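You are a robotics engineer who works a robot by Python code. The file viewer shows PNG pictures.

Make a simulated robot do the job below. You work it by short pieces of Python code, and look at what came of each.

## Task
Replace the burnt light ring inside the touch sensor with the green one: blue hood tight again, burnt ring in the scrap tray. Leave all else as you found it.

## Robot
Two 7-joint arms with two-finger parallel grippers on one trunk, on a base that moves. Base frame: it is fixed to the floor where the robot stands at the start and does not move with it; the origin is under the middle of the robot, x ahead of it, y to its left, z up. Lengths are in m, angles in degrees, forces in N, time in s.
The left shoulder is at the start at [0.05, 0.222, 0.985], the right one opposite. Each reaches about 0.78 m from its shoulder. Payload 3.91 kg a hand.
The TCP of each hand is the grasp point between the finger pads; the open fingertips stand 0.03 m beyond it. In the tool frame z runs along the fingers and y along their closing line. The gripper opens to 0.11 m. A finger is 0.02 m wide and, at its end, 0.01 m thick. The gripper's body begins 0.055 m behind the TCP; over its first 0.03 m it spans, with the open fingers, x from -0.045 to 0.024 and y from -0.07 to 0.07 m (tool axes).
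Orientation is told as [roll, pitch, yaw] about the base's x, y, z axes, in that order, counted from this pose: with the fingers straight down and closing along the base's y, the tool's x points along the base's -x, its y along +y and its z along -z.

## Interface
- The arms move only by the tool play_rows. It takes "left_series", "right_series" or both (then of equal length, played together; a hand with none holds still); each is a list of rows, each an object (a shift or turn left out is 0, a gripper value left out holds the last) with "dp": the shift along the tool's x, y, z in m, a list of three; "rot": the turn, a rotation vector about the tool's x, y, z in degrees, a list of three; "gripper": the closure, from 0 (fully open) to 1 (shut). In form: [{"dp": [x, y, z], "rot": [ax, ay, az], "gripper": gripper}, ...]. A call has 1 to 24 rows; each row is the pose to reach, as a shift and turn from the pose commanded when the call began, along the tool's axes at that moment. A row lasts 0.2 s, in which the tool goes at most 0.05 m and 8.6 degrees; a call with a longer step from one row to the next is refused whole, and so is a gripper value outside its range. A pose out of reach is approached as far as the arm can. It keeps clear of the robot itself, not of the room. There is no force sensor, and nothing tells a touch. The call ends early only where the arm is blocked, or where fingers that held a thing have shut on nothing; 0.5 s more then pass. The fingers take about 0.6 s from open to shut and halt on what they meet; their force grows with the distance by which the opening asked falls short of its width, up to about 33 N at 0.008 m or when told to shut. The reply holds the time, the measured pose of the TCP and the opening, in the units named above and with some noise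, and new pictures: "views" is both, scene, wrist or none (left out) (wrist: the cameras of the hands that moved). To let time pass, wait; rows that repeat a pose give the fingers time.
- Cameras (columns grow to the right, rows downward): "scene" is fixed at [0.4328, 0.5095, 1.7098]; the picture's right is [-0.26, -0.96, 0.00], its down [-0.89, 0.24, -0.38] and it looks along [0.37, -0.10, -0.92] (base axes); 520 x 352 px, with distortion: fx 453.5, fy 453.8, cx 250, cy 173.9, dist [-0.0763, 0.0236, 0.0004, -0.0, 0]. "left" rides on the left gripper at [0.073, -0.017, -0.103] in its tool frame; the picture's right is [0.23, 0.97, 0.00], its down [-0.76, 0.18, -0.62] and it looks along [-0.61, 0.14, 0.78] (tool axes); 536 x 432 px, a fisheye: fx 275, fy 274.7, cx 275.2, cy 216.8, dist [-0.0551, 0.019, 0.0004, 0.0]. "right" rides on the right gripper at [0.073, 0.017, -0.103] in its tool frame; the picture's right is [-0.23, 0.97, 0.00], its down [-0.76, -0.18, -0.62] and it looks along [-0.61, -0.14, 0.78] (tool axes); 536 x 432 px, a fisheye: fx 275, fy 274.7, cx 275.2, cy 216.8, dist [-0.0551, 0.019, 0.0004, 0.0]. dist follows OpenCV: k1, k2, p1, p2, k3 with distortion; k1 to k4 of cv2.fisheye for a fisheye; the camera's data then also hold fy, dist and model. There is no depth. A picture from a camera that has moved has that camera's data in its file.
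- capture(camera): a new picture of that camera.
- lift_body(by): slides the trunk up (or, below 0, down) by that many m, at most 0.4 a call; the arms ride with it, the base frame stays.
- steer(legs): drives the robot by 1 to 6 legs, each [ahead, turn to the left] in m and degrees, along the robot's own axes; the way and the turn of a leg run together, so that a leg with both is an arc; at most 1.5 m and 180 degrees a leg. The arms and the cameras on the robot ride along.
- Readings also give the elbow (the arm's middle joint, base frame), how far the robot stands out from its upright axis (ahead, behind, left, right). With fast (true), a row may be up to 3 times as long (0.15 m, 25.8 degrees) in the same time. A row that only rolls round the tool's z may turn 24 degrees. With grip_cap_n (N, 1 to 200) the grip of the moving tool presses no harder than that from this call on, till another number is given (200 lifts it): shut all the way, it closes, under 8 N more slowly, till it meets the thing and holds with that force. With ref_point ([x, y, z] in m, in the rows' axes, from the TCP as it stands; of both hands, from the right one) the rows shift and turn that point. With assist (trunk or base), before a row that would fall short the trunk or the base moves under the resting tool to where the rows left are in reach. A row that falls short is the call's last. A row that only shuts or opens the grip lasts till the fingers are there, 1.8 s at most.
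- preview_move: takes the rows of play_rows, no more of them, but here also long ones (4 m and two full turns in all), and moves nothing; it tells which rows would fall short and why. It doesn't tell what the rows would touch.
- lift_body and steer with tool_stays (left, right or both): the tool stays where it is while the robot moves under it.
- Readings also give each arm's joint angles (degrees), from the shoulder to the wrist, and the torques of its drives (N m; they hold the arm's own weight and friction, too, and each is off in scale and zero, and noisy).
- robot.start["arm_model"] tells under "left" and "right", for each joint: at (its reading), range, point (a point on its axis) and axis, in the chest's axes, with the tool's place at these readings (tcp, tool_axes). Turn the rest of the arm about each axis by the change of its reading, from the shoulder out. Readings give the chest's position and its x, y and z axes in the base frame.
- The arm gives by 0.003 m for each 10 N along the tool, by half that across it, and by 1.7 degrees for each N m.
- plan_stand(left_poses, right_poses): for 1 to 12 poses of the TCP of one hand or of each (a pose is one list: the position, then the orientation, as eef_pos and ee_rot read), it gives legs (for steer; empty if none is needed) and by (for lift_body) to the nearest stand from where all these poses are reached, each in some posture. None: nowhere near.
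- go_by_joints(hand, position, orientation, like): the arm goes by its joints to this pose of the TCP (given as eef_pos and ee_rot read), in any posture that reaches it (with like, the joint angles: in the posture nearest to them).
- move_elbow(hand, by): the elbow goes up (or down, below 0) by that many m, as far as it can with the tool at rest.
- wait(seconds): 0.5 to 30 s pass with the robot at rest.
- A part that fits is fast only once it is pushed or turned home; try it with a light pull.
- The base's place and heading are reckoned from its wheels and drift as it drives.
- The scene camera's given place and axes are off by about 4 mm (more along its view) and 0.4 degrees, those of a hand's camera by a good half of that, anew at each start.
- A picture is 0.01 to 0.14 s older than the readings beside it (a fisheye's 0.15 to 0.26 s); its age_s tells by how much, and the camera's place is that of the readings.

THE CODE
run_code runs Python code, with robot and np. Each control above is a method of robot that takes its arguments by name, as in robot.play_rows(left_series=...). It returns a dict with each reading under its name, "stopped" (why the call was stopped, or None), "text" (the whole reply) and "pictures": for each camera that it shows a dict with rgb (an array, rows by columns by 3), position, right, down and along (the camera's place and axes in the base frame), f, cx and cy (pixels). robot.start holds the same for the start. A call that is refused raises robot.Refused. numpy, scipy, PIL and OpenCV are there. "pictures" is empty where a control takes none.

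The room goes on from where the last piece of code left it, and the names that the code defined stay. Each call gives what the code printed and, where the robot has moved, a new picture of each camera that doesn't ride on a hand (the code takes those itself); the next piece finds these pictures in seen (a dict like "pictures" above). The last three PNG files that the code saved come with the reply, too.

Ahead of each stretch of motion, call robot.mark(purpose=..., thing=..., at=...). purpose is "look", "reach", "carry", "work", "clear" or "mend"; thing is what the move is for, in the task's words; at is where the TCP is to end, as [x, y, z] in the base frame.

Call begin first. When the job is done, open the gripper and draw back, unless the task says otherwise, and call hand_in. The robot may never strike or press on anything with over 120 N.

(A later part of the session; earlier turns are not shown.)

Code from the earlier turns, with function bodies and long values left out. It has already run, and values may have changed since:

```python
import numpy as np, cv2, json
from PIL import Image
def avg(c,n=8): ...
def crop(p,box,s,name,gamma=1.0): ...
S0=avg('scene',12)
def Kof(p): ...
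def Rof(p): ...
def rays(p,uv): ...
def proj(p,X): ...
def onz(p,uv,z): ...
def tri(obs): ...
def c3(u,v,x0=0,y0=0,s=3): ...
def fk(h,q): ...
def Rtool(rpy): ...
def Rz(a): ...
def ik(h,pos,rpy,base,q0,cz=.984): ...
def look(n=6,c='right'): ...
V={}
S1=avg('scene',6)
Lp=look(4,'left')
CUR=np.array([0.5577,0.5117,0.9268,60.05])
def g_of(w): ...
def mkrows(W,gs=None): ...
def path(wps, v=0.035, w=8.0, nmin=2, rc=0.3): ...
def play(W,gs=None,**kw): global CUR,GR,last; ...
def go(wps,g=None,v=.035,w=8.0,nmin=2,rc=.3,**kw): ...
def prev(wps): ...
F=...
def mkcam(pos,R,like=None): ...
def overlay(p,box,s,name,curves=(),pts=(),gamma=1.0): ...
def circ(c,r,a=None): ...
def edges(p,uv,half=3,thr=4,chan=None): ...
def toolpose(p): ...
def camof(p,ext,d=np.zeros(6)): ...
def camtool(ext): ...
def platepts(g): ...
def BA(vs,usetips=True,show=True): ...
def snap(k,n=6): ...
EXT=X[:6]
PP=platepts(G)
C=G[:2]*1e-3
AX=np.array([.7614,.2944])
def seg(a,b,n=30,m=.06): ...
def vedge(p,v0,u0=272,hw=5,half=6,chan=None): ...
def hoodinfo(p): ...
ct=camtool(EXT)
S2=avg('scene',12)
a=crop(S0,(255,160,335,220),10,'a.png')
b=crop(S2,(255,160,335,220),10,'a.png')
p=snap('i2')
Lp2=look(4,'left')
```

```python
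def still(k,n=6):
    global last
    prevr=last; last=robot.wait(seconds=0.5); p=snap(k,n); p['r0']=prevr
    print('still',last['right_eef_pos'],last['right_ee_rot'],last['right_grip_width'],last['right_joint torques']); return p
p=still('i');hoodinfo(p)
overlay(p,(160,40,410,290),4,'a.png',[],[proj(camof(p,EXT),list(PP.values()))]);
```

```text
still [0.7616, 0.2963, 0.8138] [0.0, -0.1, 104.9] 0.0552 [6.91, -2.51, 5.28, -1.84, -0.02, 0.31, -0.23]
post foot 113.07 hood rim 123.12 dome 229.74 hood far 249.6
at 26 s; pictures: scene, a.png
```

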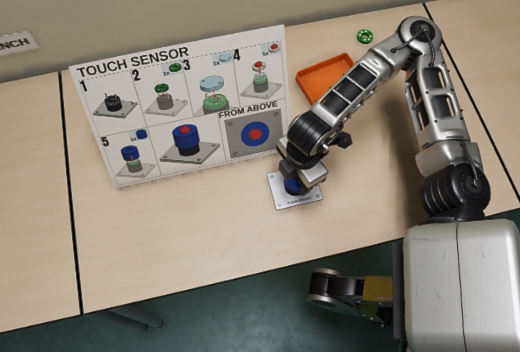

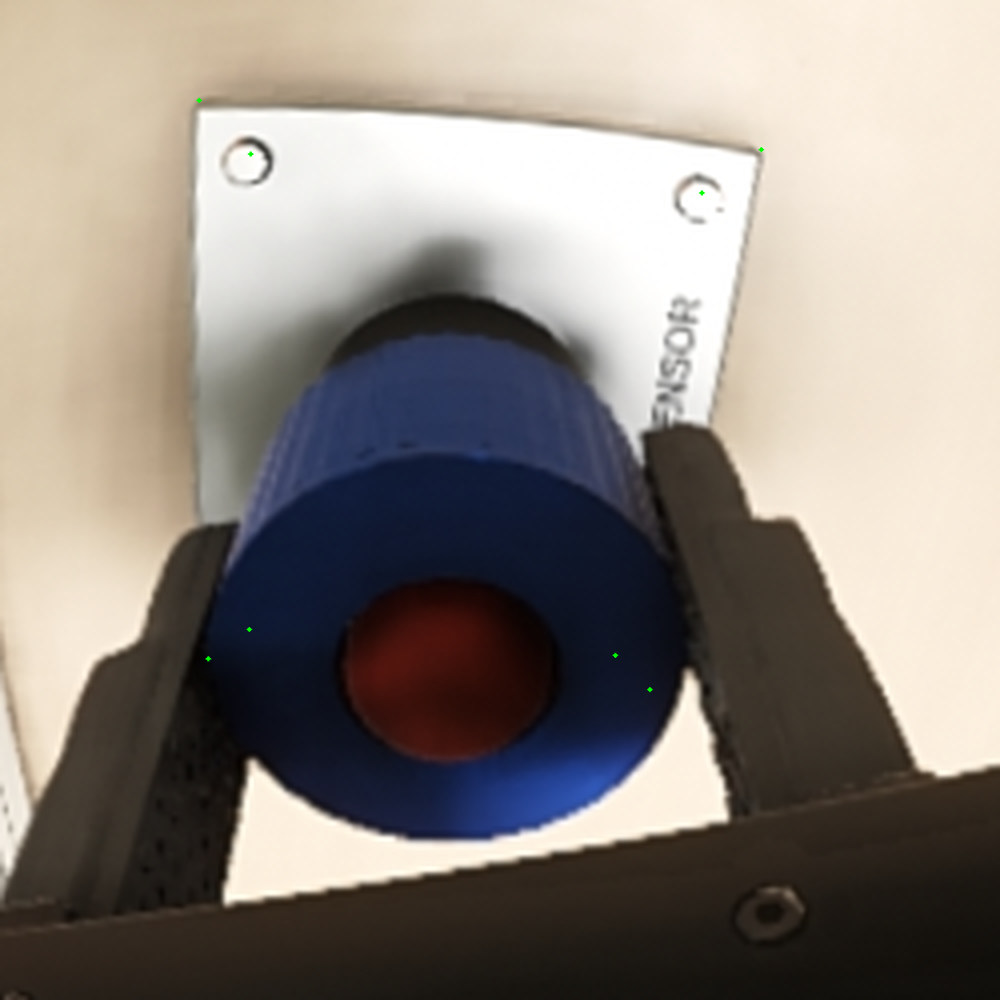

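```python
F['i']={k:c3(*v,160,40,4) for k,v in dict(sFR=(248,162),sNR=(699,198),cFR=(197,107),cNR=(761,155)).items()}
def rewind(yaw,wopen=.072):
    W=path([[*CUR[:3],yaw]],w=23.)
    W=np.vstack([CUR,W,W[-1]]); gs=[g_of(wopen)]*(len(W)-1)+[1.0]
    return play(W,gs)
rewind(-220)
hoodinfo(snap('j'))
go([[*AX,.8185,-110]]);hoodinfo(snap('k'))
crop(V['k'],(160,40,410,290),4,'a.png')
```

```text
cmd [   0.7614    0.2944    0.816  -220.    ] meas [0.7601, 0.2962, 0.8173] [-0.2, 0.2, 140.0] d [-1.3  1.8  1.3] w 0.0552 
  q [108.2, 72.9, -104.6, 133.0, -84.4, 88.5, 159.3] tq [4.95, -2.65, 3.32, -0.78, 0.09, 0.11, -0.28] chest [0.3738, 0.1532, 0.9841] t 30.9
post foot 111.58 hood rim 120.55 dome 224.59 hood far 245.43
cmd [   0.7614    0.2944    0.8185 -110.    ] meas [0.761, 0.2945, 0.8169] [-0.1, -0.1, -110.2] d [-0.4  0.1 -1.6] w 0.0552 
  q [106.6, 73.3, -102.7, 133.1, -84.4, 89.1, 49.4] tq [6.52, -4.75, 4.89, -1.53, -0.15, -0.73, -0.41] chest [0.3741, 0.153, 0.9843] t 34.2
post foot 111.27 hood rim 120.52 dome 224.44 hood far 245.46
at 34 s; pictures: scene, a.png
```

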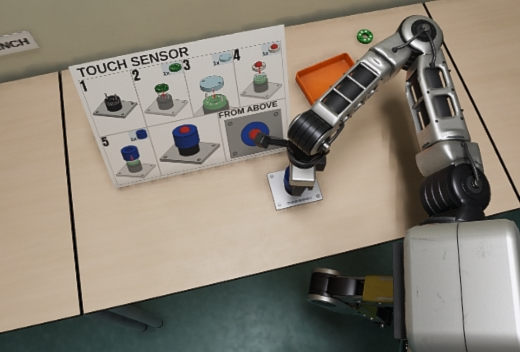

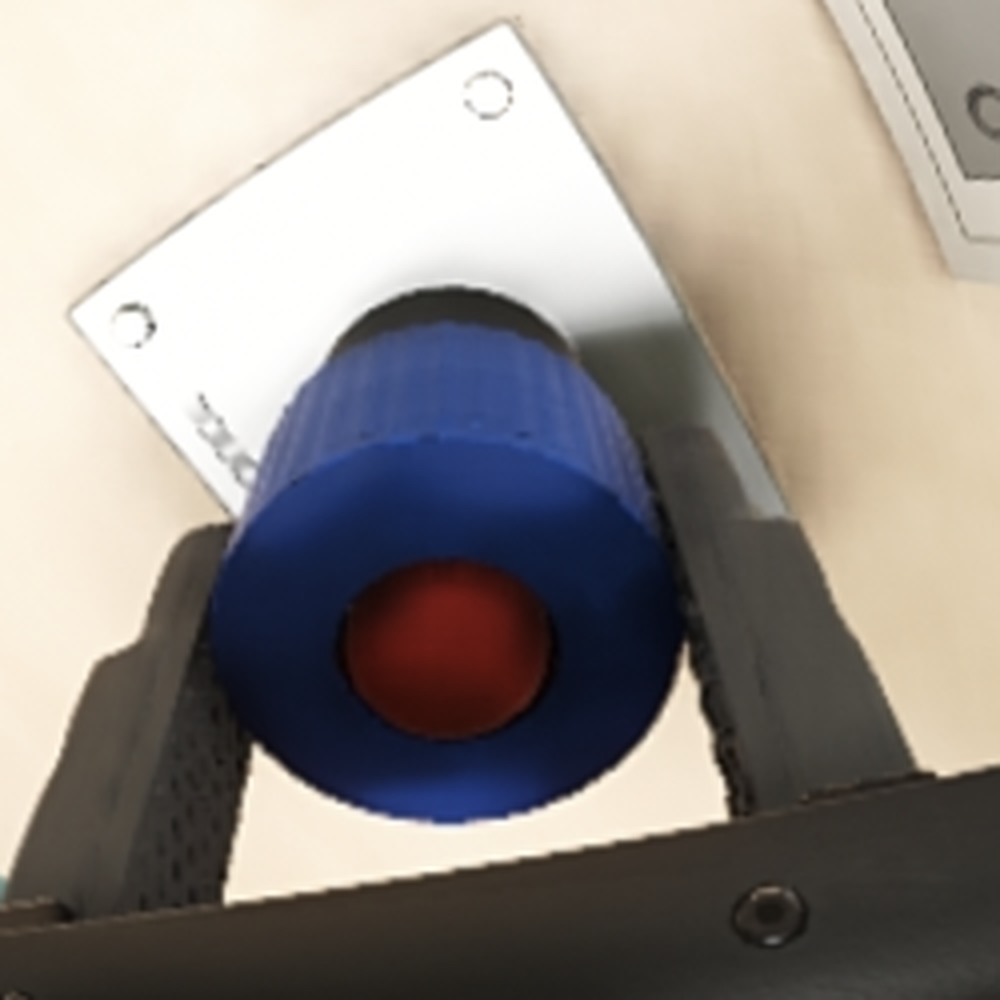

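```python
go([[*AX,.8200,0]]);hoodinfo(snap('l'))
go([[*AX,.8215,105]]);hoodinfo(snap('m'))
crop(V['l'],(160,40,410,290),4,'a.png');crop(V['m'],(160,40,410,290),4,'b.png')
```

```text
cmd [0.7614 0.2944 0.82   0.    ] meas [0.7621, 0.2964, 0.8186] [0.0, -0.1, -0.1] d [ 0.7  2.  -1.4] w 0.0552 
  q [104.2, 73.3, -99.9, 132.8, -84.5, 90.1, -60.8] tq [6.18, -3.44, 5.59, -1.17, 0.4, -0.47, -0.42] chest [0.3737, 0.1533, 0.9847] t 37.7
post foot 110.89 hood rim 120.56 dome 224.1 hood far 245.53
cmd [  0.7614   0.2944   0.8215 105.    ] meas [0.7614, 0.2962, 0.8178] [-0.1, 0.0, 105.1] d [ 0.   1.8 -3.7] w 0.0552 
  q [102.7, 73.2, -98.3, 132.9, -84.8, 90.4, -165.6] tq [6.62, -1.13, 5.63, -1.08, 0.28, 0.67, -0.32] chest [0.3737, 0.1537, 0.985] t 41.1
post foot 110.56 hood rim 120.59 dome 224.18 hood far 245.44
at 41 s; pictures: scene, a.png, b.png
```

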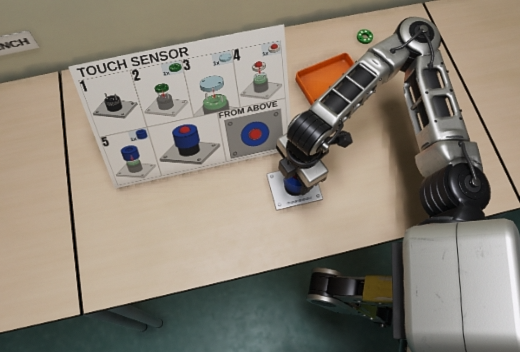

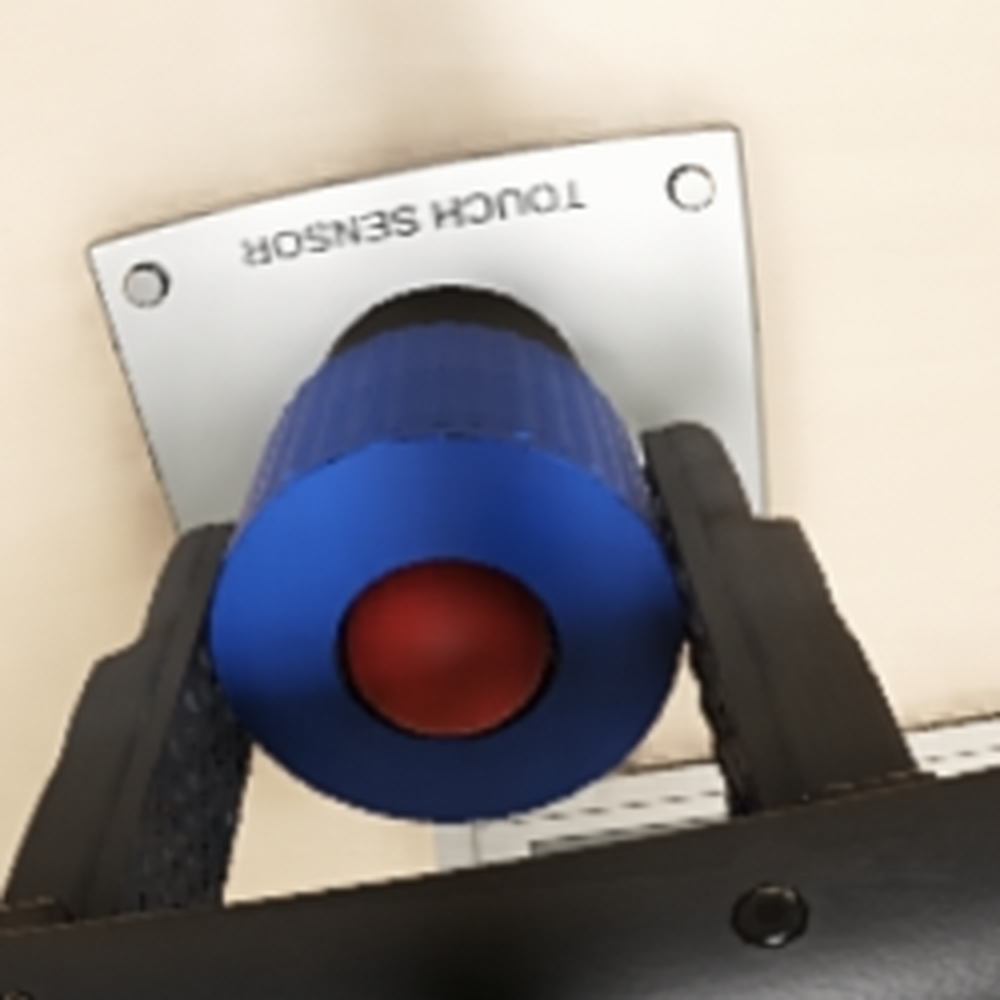

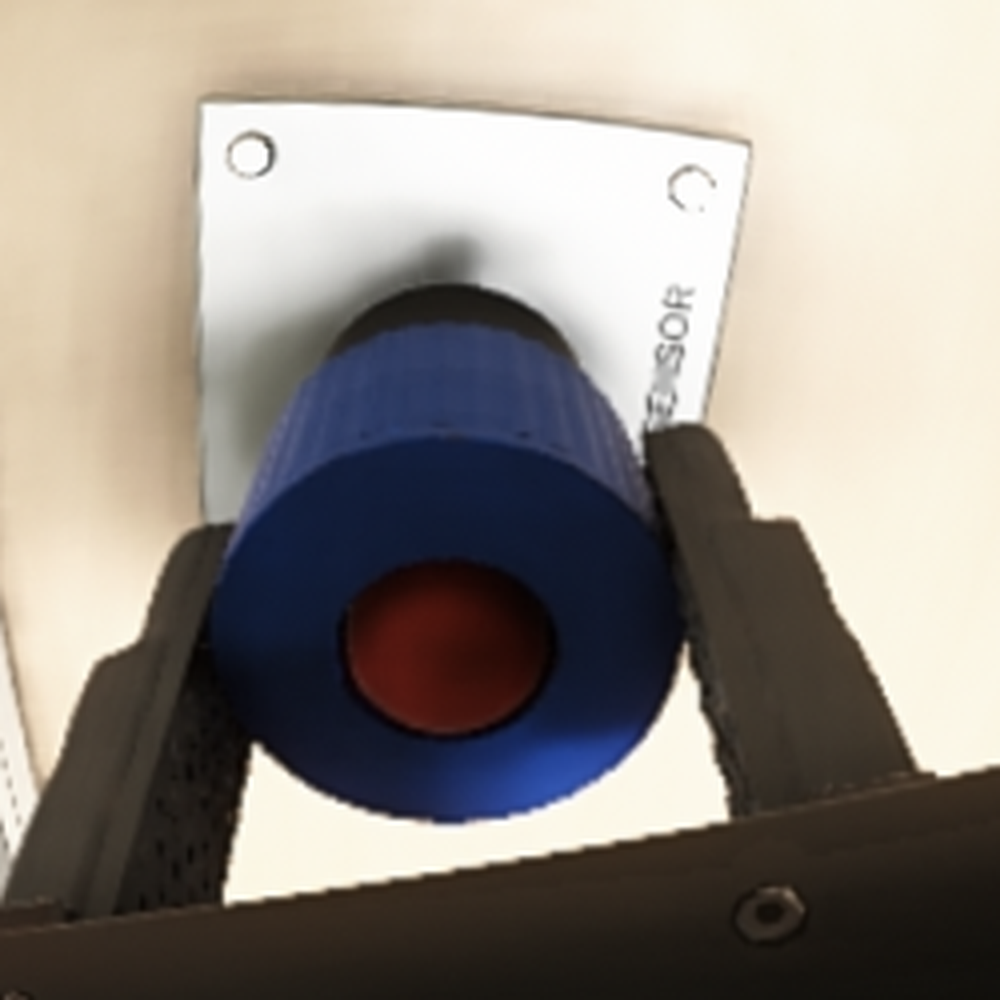

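```python
def rewind(pos,yaw,wopen=.072):
    global CUR
    c0=CUR.copy(); CUR=np.r_[pos,c0[3]]; W=path([[*pos,yaw]],w=23.); first=CUR.copy(); CUR=c0
    W=np.vstack([c0,first,W,W[-1]]); W[1,3]+=np.sign(yaw-c0[3])*4; gs=[g_of(wopen)]*(len(W)-1)+[1.0]
    return play(W,gs)
AX=np.array([.7618,.2941])
rewind([*AX,.8165],-220)
hoodinfo(snap('n'))
go([[*AX,.8200,-110]]);hoodinfo(snap('o'))
crop(V['o'],(160,40,410,290),4,'a.png')
```

```text
cmd [   0.7618    0.2941    0.8165 -220.    ] meas [0.7615, 0.2965, 0.817] [0.0, 0.1, 139.8] d [-0.3  2.4  0.5] w 0.0548 
  q [107.0, 73.1, -103.2, 132.9, -84.4, 88.9, 159.5] tq [5.47, -2.0, 3.95, -0.84, -0.02, -0.02, -0.21] chest [0.3755, 0.1529, 0.9839] t 46.3
post foot 111.86 hood rim 122.15 dome 225.51 hood far 247.43
cmd [   0.7618    0.2941    0.82   -110.    ] meas [0.7622, 0.2956, 0.8183] [0.0, 0.0, -109.7] d [ 0.4  1.5 -1.7] w 0.0548 
  q [107.0, 73.1, -103.0, 132.9, -84.2, 89.1, 48.9] tq [6.67, -3.21, 5.9, -1.8, -0.22, -0.21, -0.31] chest [0.3758, 0.1528, 0.9836] t 49.7
post foot 111.75 hood rim 122.16 dome 224.83 hood far 247.5
at 50 s; pictures: scene, a.png
```

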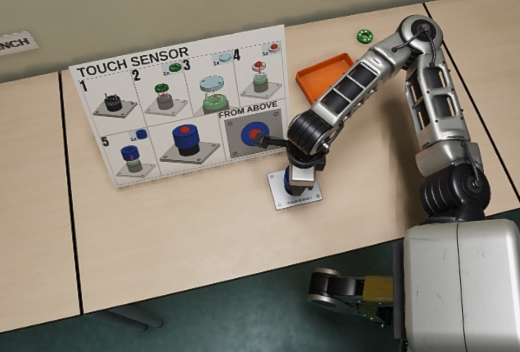

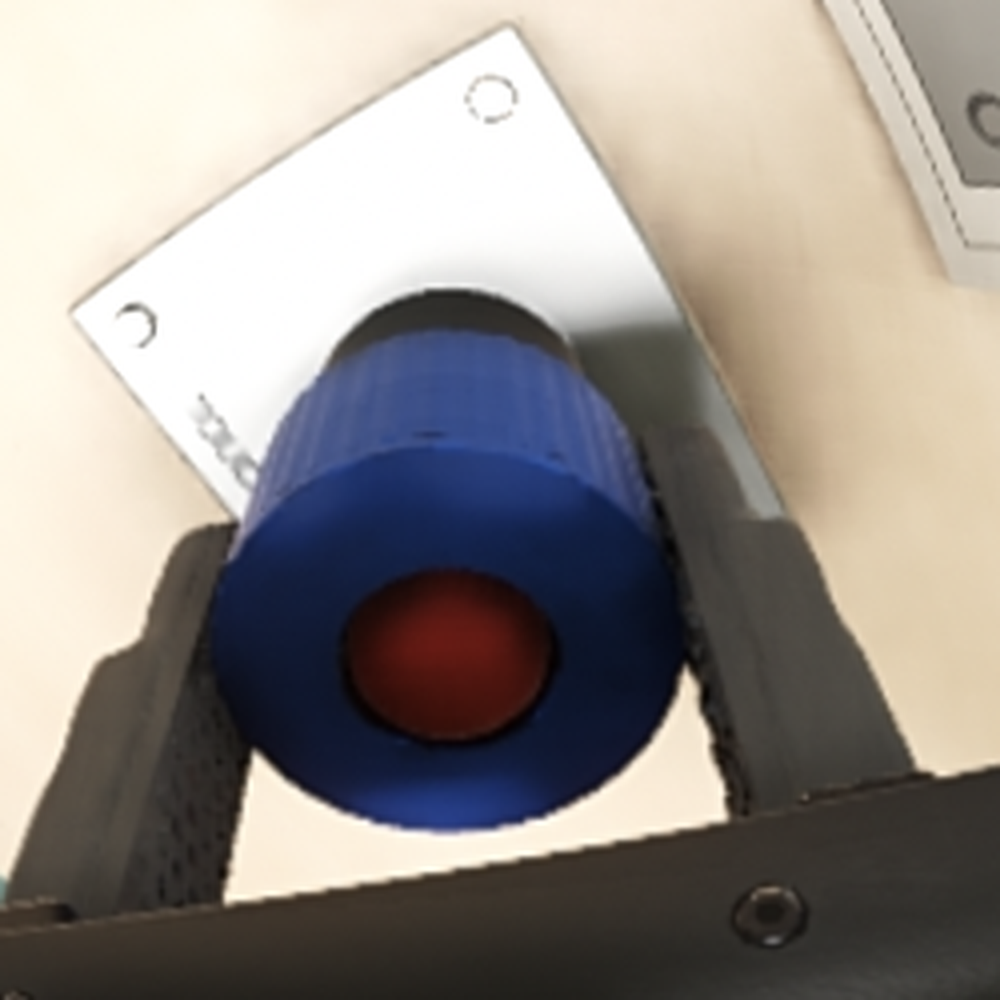

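```python
go([[*AX,.8210,0]]);hoodinfo(snap('p'))
crop(V['p'],(160,40,410,290),4,'a.png')
```

```text
cmd [0.7618 0.2941 0.821  0.    ] meas [0.7616, 0.2947, 0.8187] [0.0, 0.1, 0.3] d [-0.2  0.6 -2.3] w 0.0548 
  q [103.4, 73.5, -98.9, 132.9, -84.5, 90.2, -61.0] tq [6.17, -1.3, 5.36, -1.1, 0.08, 0.55, -0.34] chest [0.3759, 0.1532, 0.9837] t 53.0
post foot 111.72 hood rim 122.08 dome 224.2 hood far 247.75
at 53 s; pictures: scene, a.png
```

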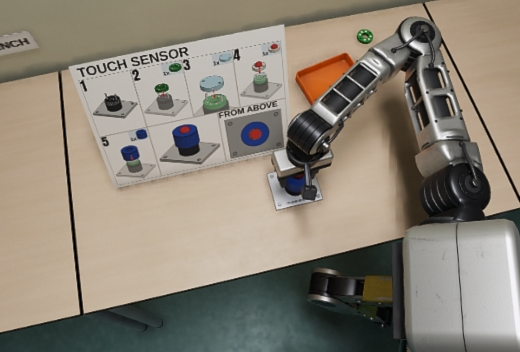

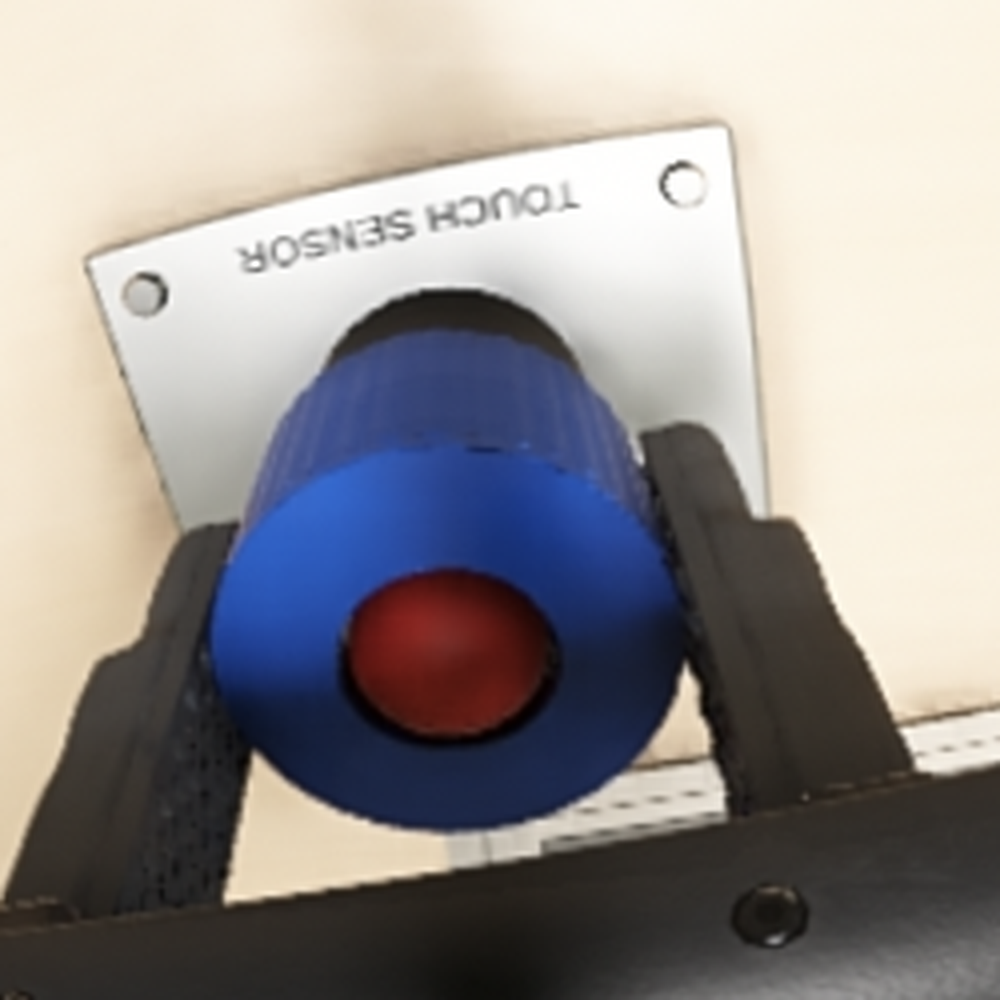

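```python
go([[*AX,.8225,105]]);hoodinfo(snap('q'))
crop(V['q'],(160,40,410,290),4,'a.png')
```

```text
cmd [  0.7618   0.2941   0.8225 105.    ] meas [0.7617, 0.2946, 0.8194] [0.0, 0.1, 104.8] d [-0.1  0.5 -3.1] w 0.0548 
  q [104.6, 73.2, -100.1, 132.9, -84.3, 90.1, -165.6] tq [7.14, -2.28, 5.96, -1.83, -0.16, 0.27, -0.35] chest [0.376, 0.1531, 0.9836] t 56.2
post foot 111.25 hood rim 122.15 dome 226.73 hood far 247.32
at 56 s; pictures: scene, a.png
```

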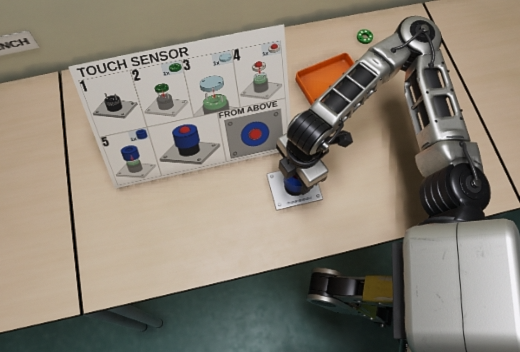

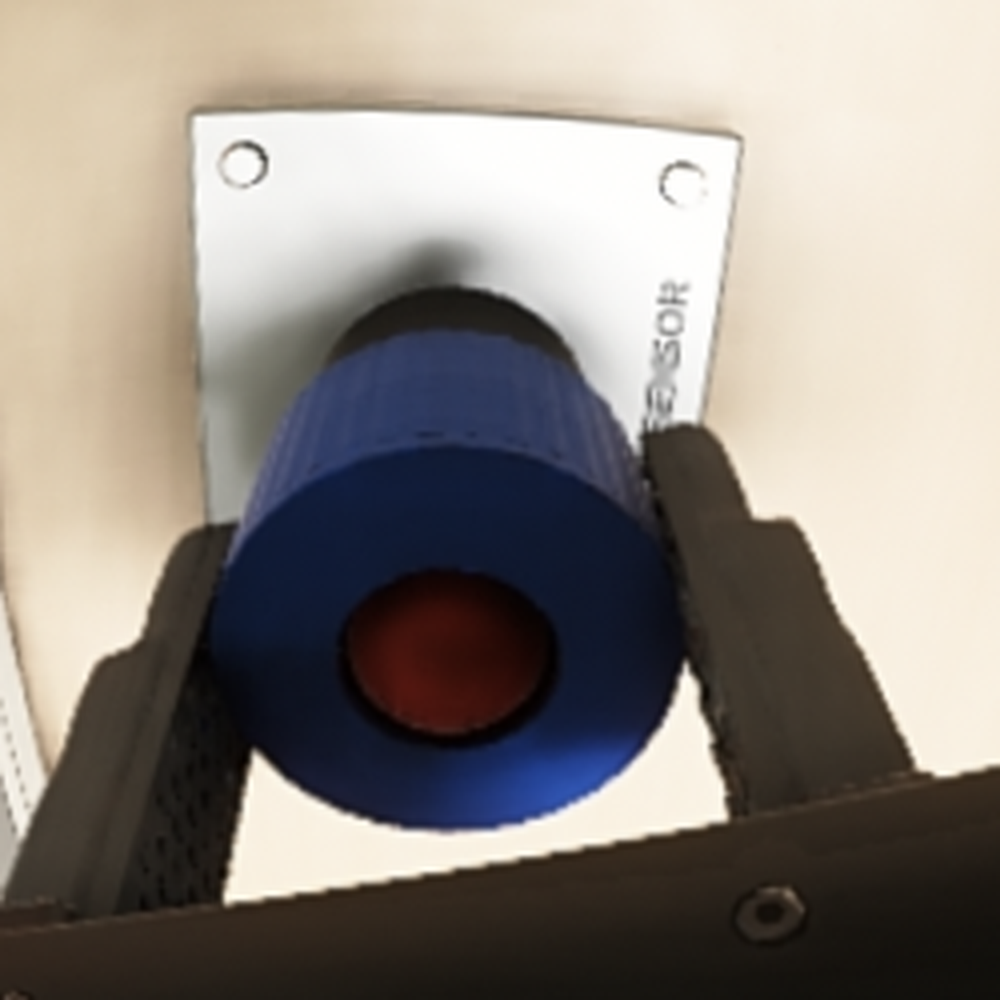

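```python
def hoodinfo(p): print('post foot',vedge(p,111),'hood rim',vedge(p,122,half=4,chan=[-1,0,1]),'dome',vedge(p,221,chan=[1,0,0],half=8),'hood far',vedge(p,249))
for k in 'jklmnopq': hoodinfo(V[k])
rewind([*AX,.8180],-220)
hoodinfo(snap('r'))
go([[*AX,.8220,-95]]);hoodinfo(snap('s'))
crop(V['s'],(160,40,410,290),4,'a.png')
```

```text
post foot 111.58 hood rim 120.48 dome 225.02 hood far 245.43
post foot 111.27 hood rim 120.41 dome 224.16 hood far 245.46
post foot 110.89 hood rim 120.48 dome 223.02 hood far 245.53
post foot 110.56 hood rim 120.55 dome 222.67 hood far 245.44
post foot 111.86 hood rim 122.15 dome 225.04 hood far 247.43
post foot 111.75 hood rim 122.16 dome 224.34 hood far 247.5
post foot 111.72 hood rim 122.08 dome 223.09 hood far 247.75
post foot 111.25 hood rim 122.15 dome 222.8 hood far 247.32
cmd [   0.7618    0.2941    0.818  -220.    ] meas [0.7618, 0.2958, 0.8175] [-0.2, 0.0, 139.8] d [ 0.   1.7 -0.5] w 0.0552 
  q [107.4, 73.2, -103.6, 133.1, -84.5, 88.8, 159.4] tq [5.49, -3.46, 3.49, -0.61, 0.18, 0.15, -0.24] chest [0.3755, 0.1529, 0.9842] t 61.8
post foot 111.79 hood rim 122.76 dome 224.35 hood far 248.94
cmd [  0.7618   0.2941   0.822  -95.    ] meas [0.7608, 0.2952, 0.8223] [-0.1, 0.3, -94.7] d [-1.   1.1  0.3] w 0.0552 
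  q [106.2, 73.5, -101.0, 133.0, -83.7, 89.9, 33.8] tq [4.6, -3.35, 3.53, -1.39, 0.06, 0.09, -0.26] chest [0.3755, 0.1529, 0.984] t 65.6
post foot 110.41 hood rim 122.6 dome 221.17 hood far 248.99
at 66 s; pictures: scene, a.png
```

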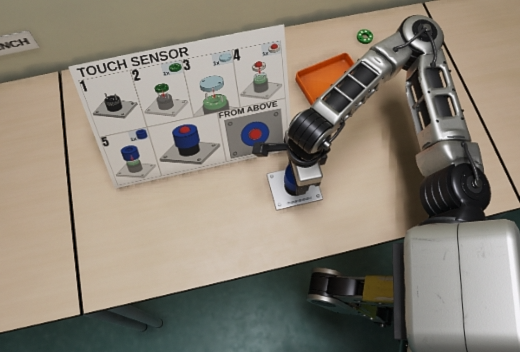

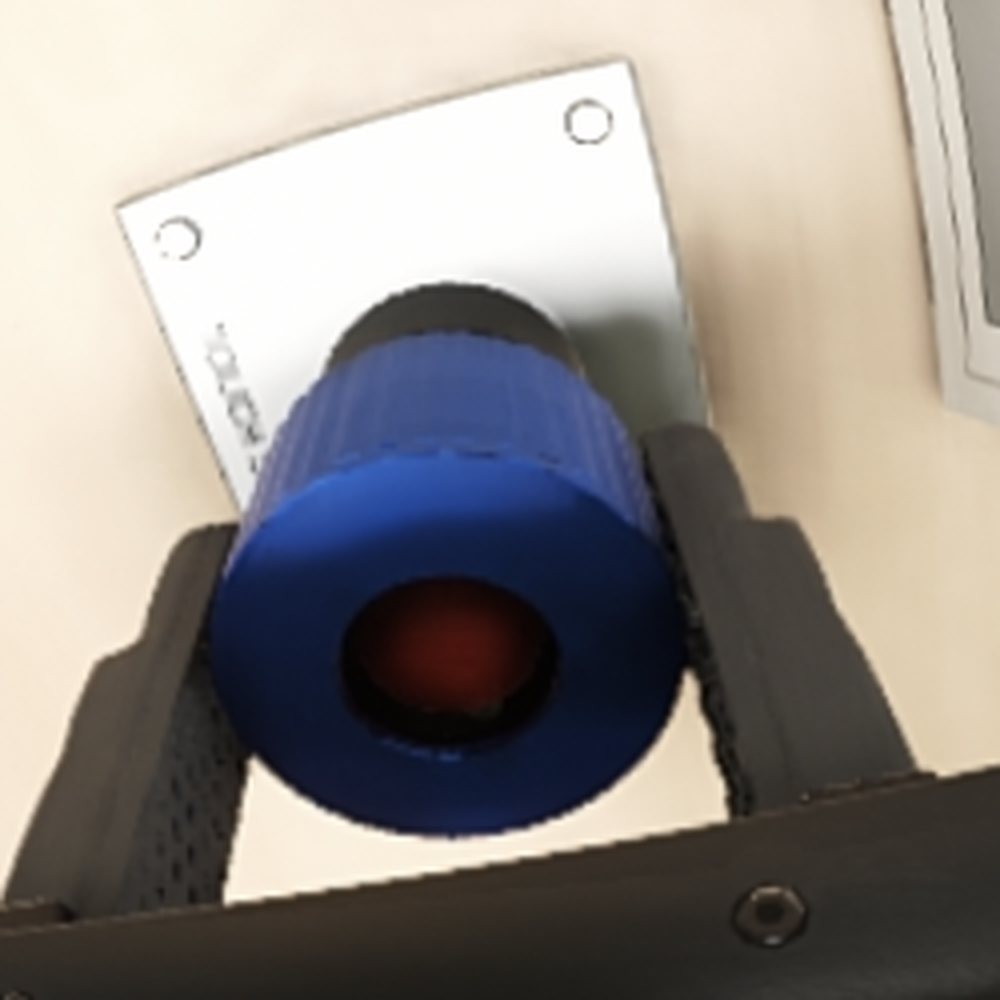

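```python
HP=np.array([.755,.425])
robot.mark(purpose='carry',thing='blue hood, to the table beside the sensor',at=[*HP,.777])
W1=path([[*AX,.868,-95]],v=.010)[:-1]
c0=CUR.copy();CUR=W1[-1];W2=path([[*AX,.885,-95],[*HP,.875,-55],[*HP,.786,-45]],v=.03,rc=.35);CUR=c0
play(np.vstack([W1,W2]))
p=still('t');crop(p,(0,0,536,432),2,'a.png')
```

```text
cmd [  0.755   0.425   0.786 -45.   ] meas [0.7549, 0.4262, 0.7871] [-0.1, -0.2, -45.1] d [-0.1  1.2  1.1] w 0.0552 
  q [97.8, 47.6, -101.2, 107.7, -86.6, 83.5, -15.6] tq [8.42, -0.66, 4.58, -0.72, 0.09, 0.11, -0.26] chest [0.3738, 0.1533, 0.9832] t 69.2
still [0.7549, 0.4261, 0.7872] [-0.1, -0.2, -45.1] 0.0552 [8.66, -0.97, 4.06, -0.92, 0.03, 0.03, -0.22]
at 70 s; pictures: scene, a.png
```

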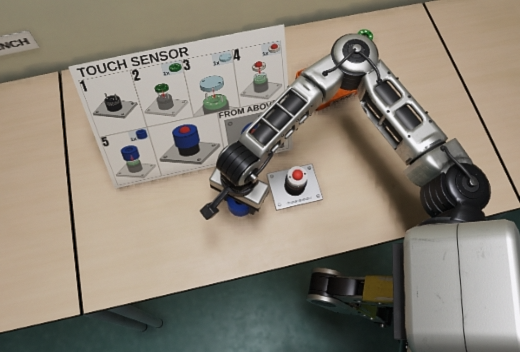

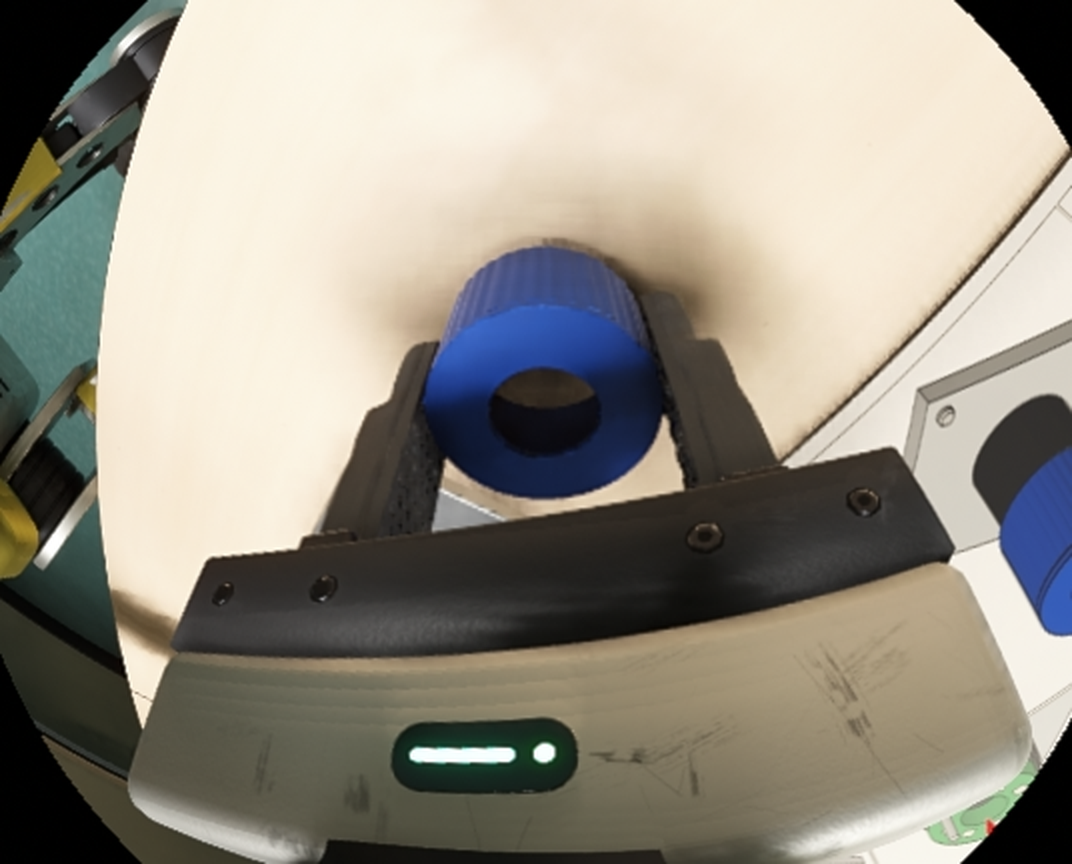

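```python
go([[*HP,.7758,-45]],v=.004)
p=snap('u');hoodinfo(p);crop(p,(160,40,410,290),4,'a.png')
S3=avg('scene',10);crop(S3,(255,150,335,220),12,'b.png')
```

```text
cmd [  0.755    0.425    0.7758 -45.    ] meas [0.7546, 0.4266, 0.7758] [-0.1, -0.2, -45.1] d [-0.4  1.6  0. ] w 0.0552 
  q [96.6, 47.3, -101.7, 107.5, -87.7, 82.4, -15.5] tq [7.27, -1.07, 3.82, -1.68, -0.01, -0.16, -0.35] chest [0.3737, 0.1533, 0.9832] t 70.6
post foot 116.23 hood rim 123.18 dome 228.06 hood far 249.28
at 71 s; pictures: scene, a.png, b.png
```

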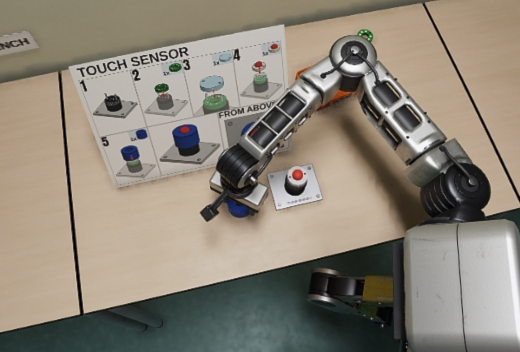

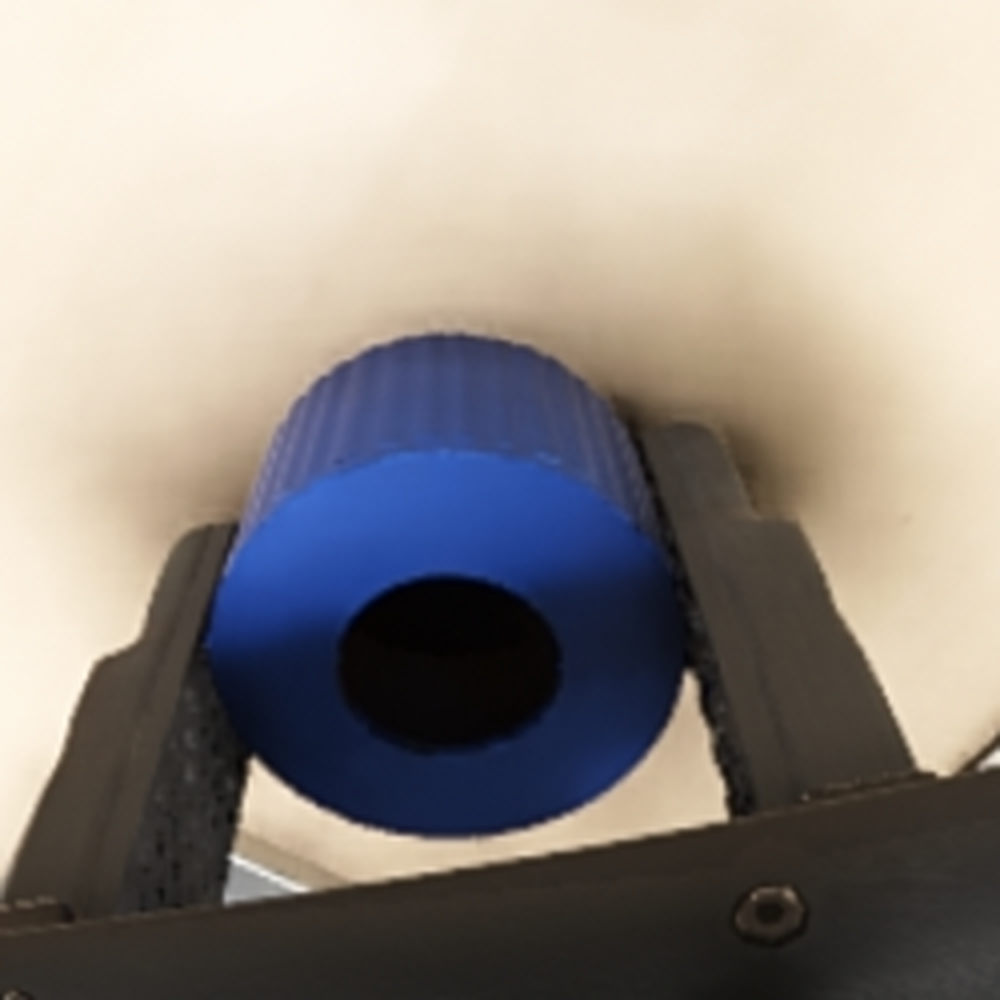

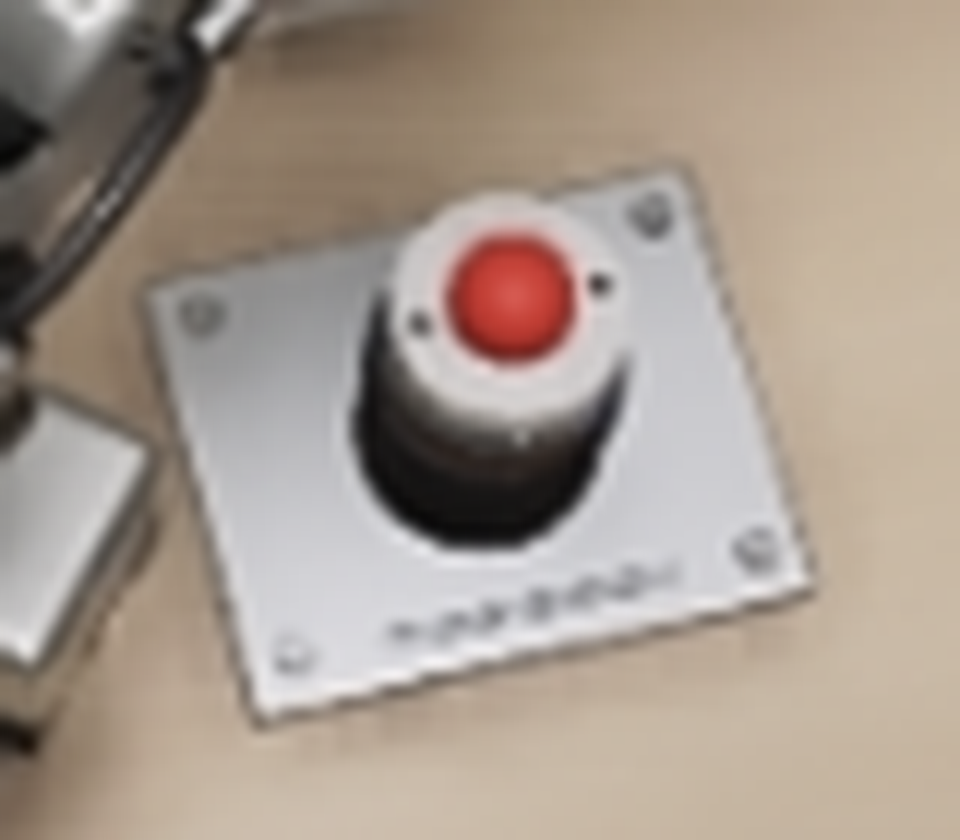

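```python
robot.mark(purpose='clear',thing='blue hood',at=[*HP,.83])
play([CUR],[g_of(.075)])
p=snap('v');hoodinfo(p)
robot.mark(purpose='reach',thing='red button on the sensor',at=[*AX,.832])
go([[*HP,.84,-45],[.758,.362,.858,-30]],v=.03)
p=still('w');crop(p,(0,0,536,432),2,'a.png')
c=camof(p,EXT);u=proj(c,[[*C,.785]])[0].astype(int);box=(u[0]-70,u[1]-80,u[0]+70,u[1]+60);print(box)
overlay(p,box,7,'b.png',[],[proj(c,list(PP.values()))],gamma=.7);
```

```text
cmd [  0.755    0.425    0.7758 -45.    ] meas [0.7546, 0.4267, 0.7756] [-0.2, -0.2, -45.1] d [-0.4  1.7 -0.2] w 0.0754 
  q [96.5, 47.4, -101.7, 107.4, -87.7, 82.3, -15.5] tq [8.23, -0.48, 4.42, -0.86, 0.01, 0.05, -0.2] chest [0.3737, 0.1534, 0.9832] t 71.2
post foot 115.92 hood rim 123.33 dome 227.65 hood far 249.41
cmd [  0.758   0.362   0.858 -30.   ] meas [0.7572, 0.3629, 0.8601] [0.0, 0.0, -29.8] d [-0.8  0.9  2.1] w 0.0754 
  q [106.3, 59.0, -95.9, 119.6, -78.8, 92.9, -29.8] tq [7.06, -3.4, 3.73, -2.01, 0.12, 0.05, -0.17] chest [0.3745, 0.1531, 0.985] t 72.9
still [0.756, 0.3645, 0.8584] [-0.1, -0.1, -29.9] 0.0754 [6.32, -3.14, 3.74, -1.8, 0.03, -0.01, -0.25]
(np.int64(144), np.int64(121), np.int64(284), np.int64(261))
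at 73 s; pictures: scene, a.png, b.png
```

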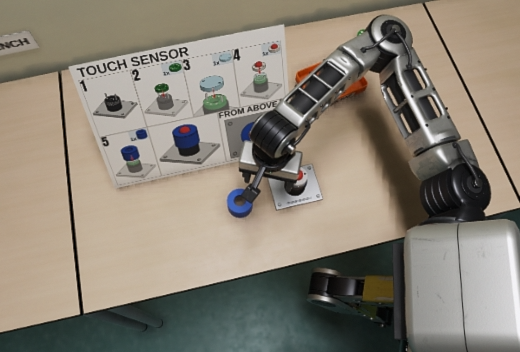

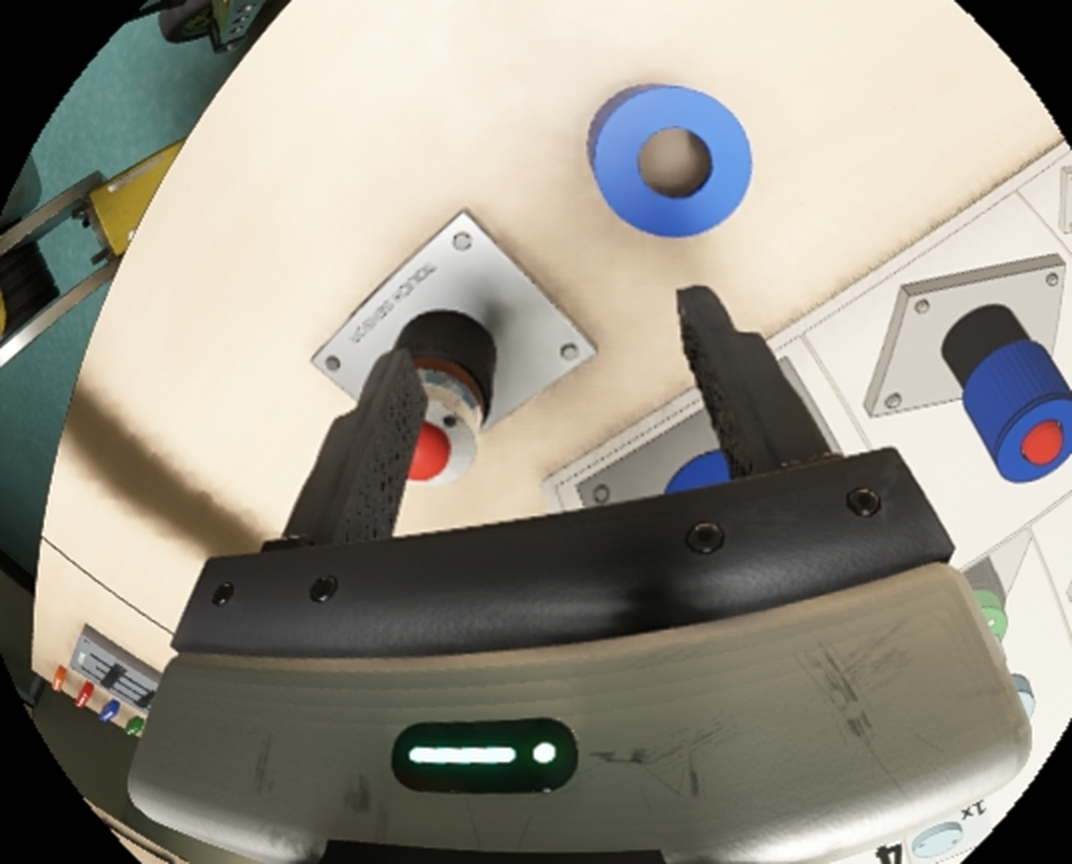

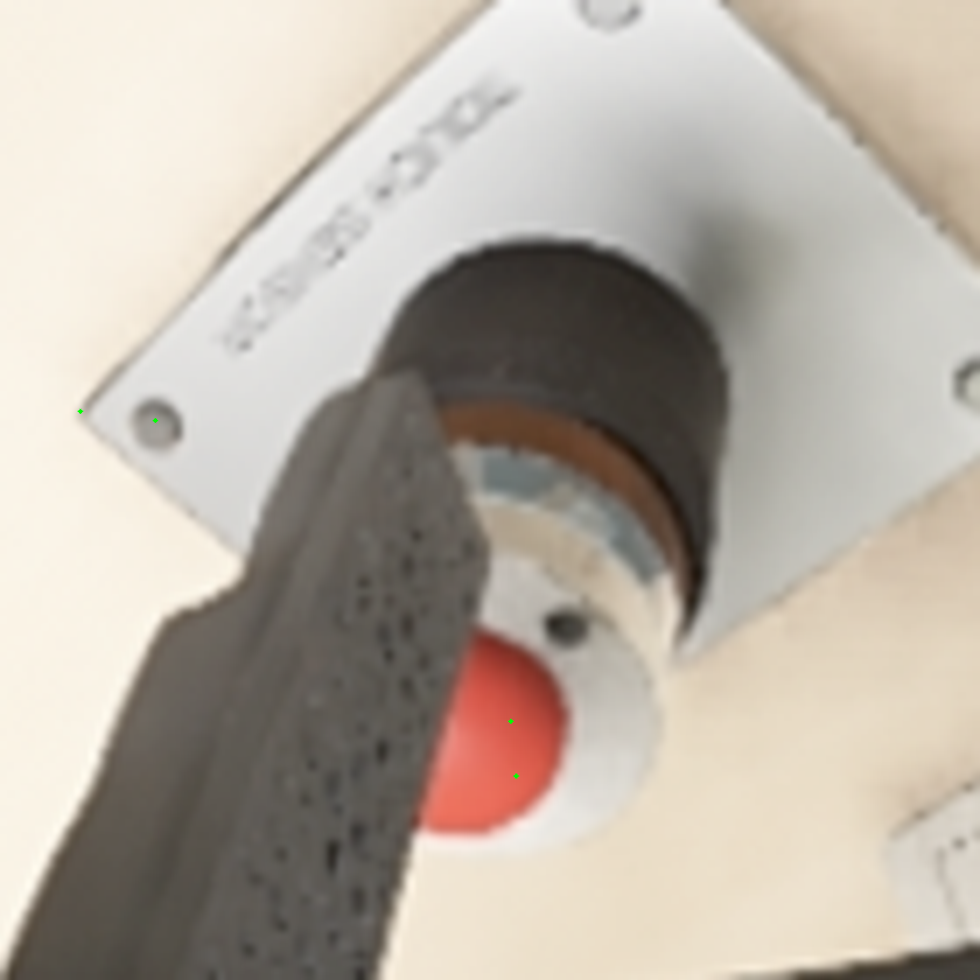

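```python
F['w']={k:c3(*v,0,0,2) for k,v in dict(sNR=(332.5,362.5),sNL=(462,241),sFL=(570,351),cNR=(312,360),cNL=(464,211),cFL=(596,350)).items()}
YS=-3.5
go([[.7612,.305,.860,-6],[*AX,.852,YS]],v=.03,g=g_of(.07))
p=still('x');c=camof(p,EXT)
overlay(p,(180,55,380,235),5,'a.png',[],[proj(c,list(PP.values()))]);
crop(p,(225,110,315,200),11,'b.png')
```

```text
cmd [ 0.7618  0.2941  0.852  -3.5   ] meas [0.76, 0.2943, 0.852] [-0.1, 0.0, -3.5] d [-1.8  0.2  0. ] w 0.0692 
  q [105.4, 72.9, -93.5, 131.9, -79.2, 95.2, -57.1] tq [4.65, -3.32, 3.17, -1.44, 0.14, 0.17, -0.21] chest [0.3745, 0.1532, 0.985] t 74.8
still [0.7598, 0.294, 0.8523] [-0.2, 0.0, -3.5] 0.0692 [5.0, -2.77, 3.51, -1.76, 0.03, 0.06, -0.28]
at 75 s; pictures: scene, a.png, b.png
```

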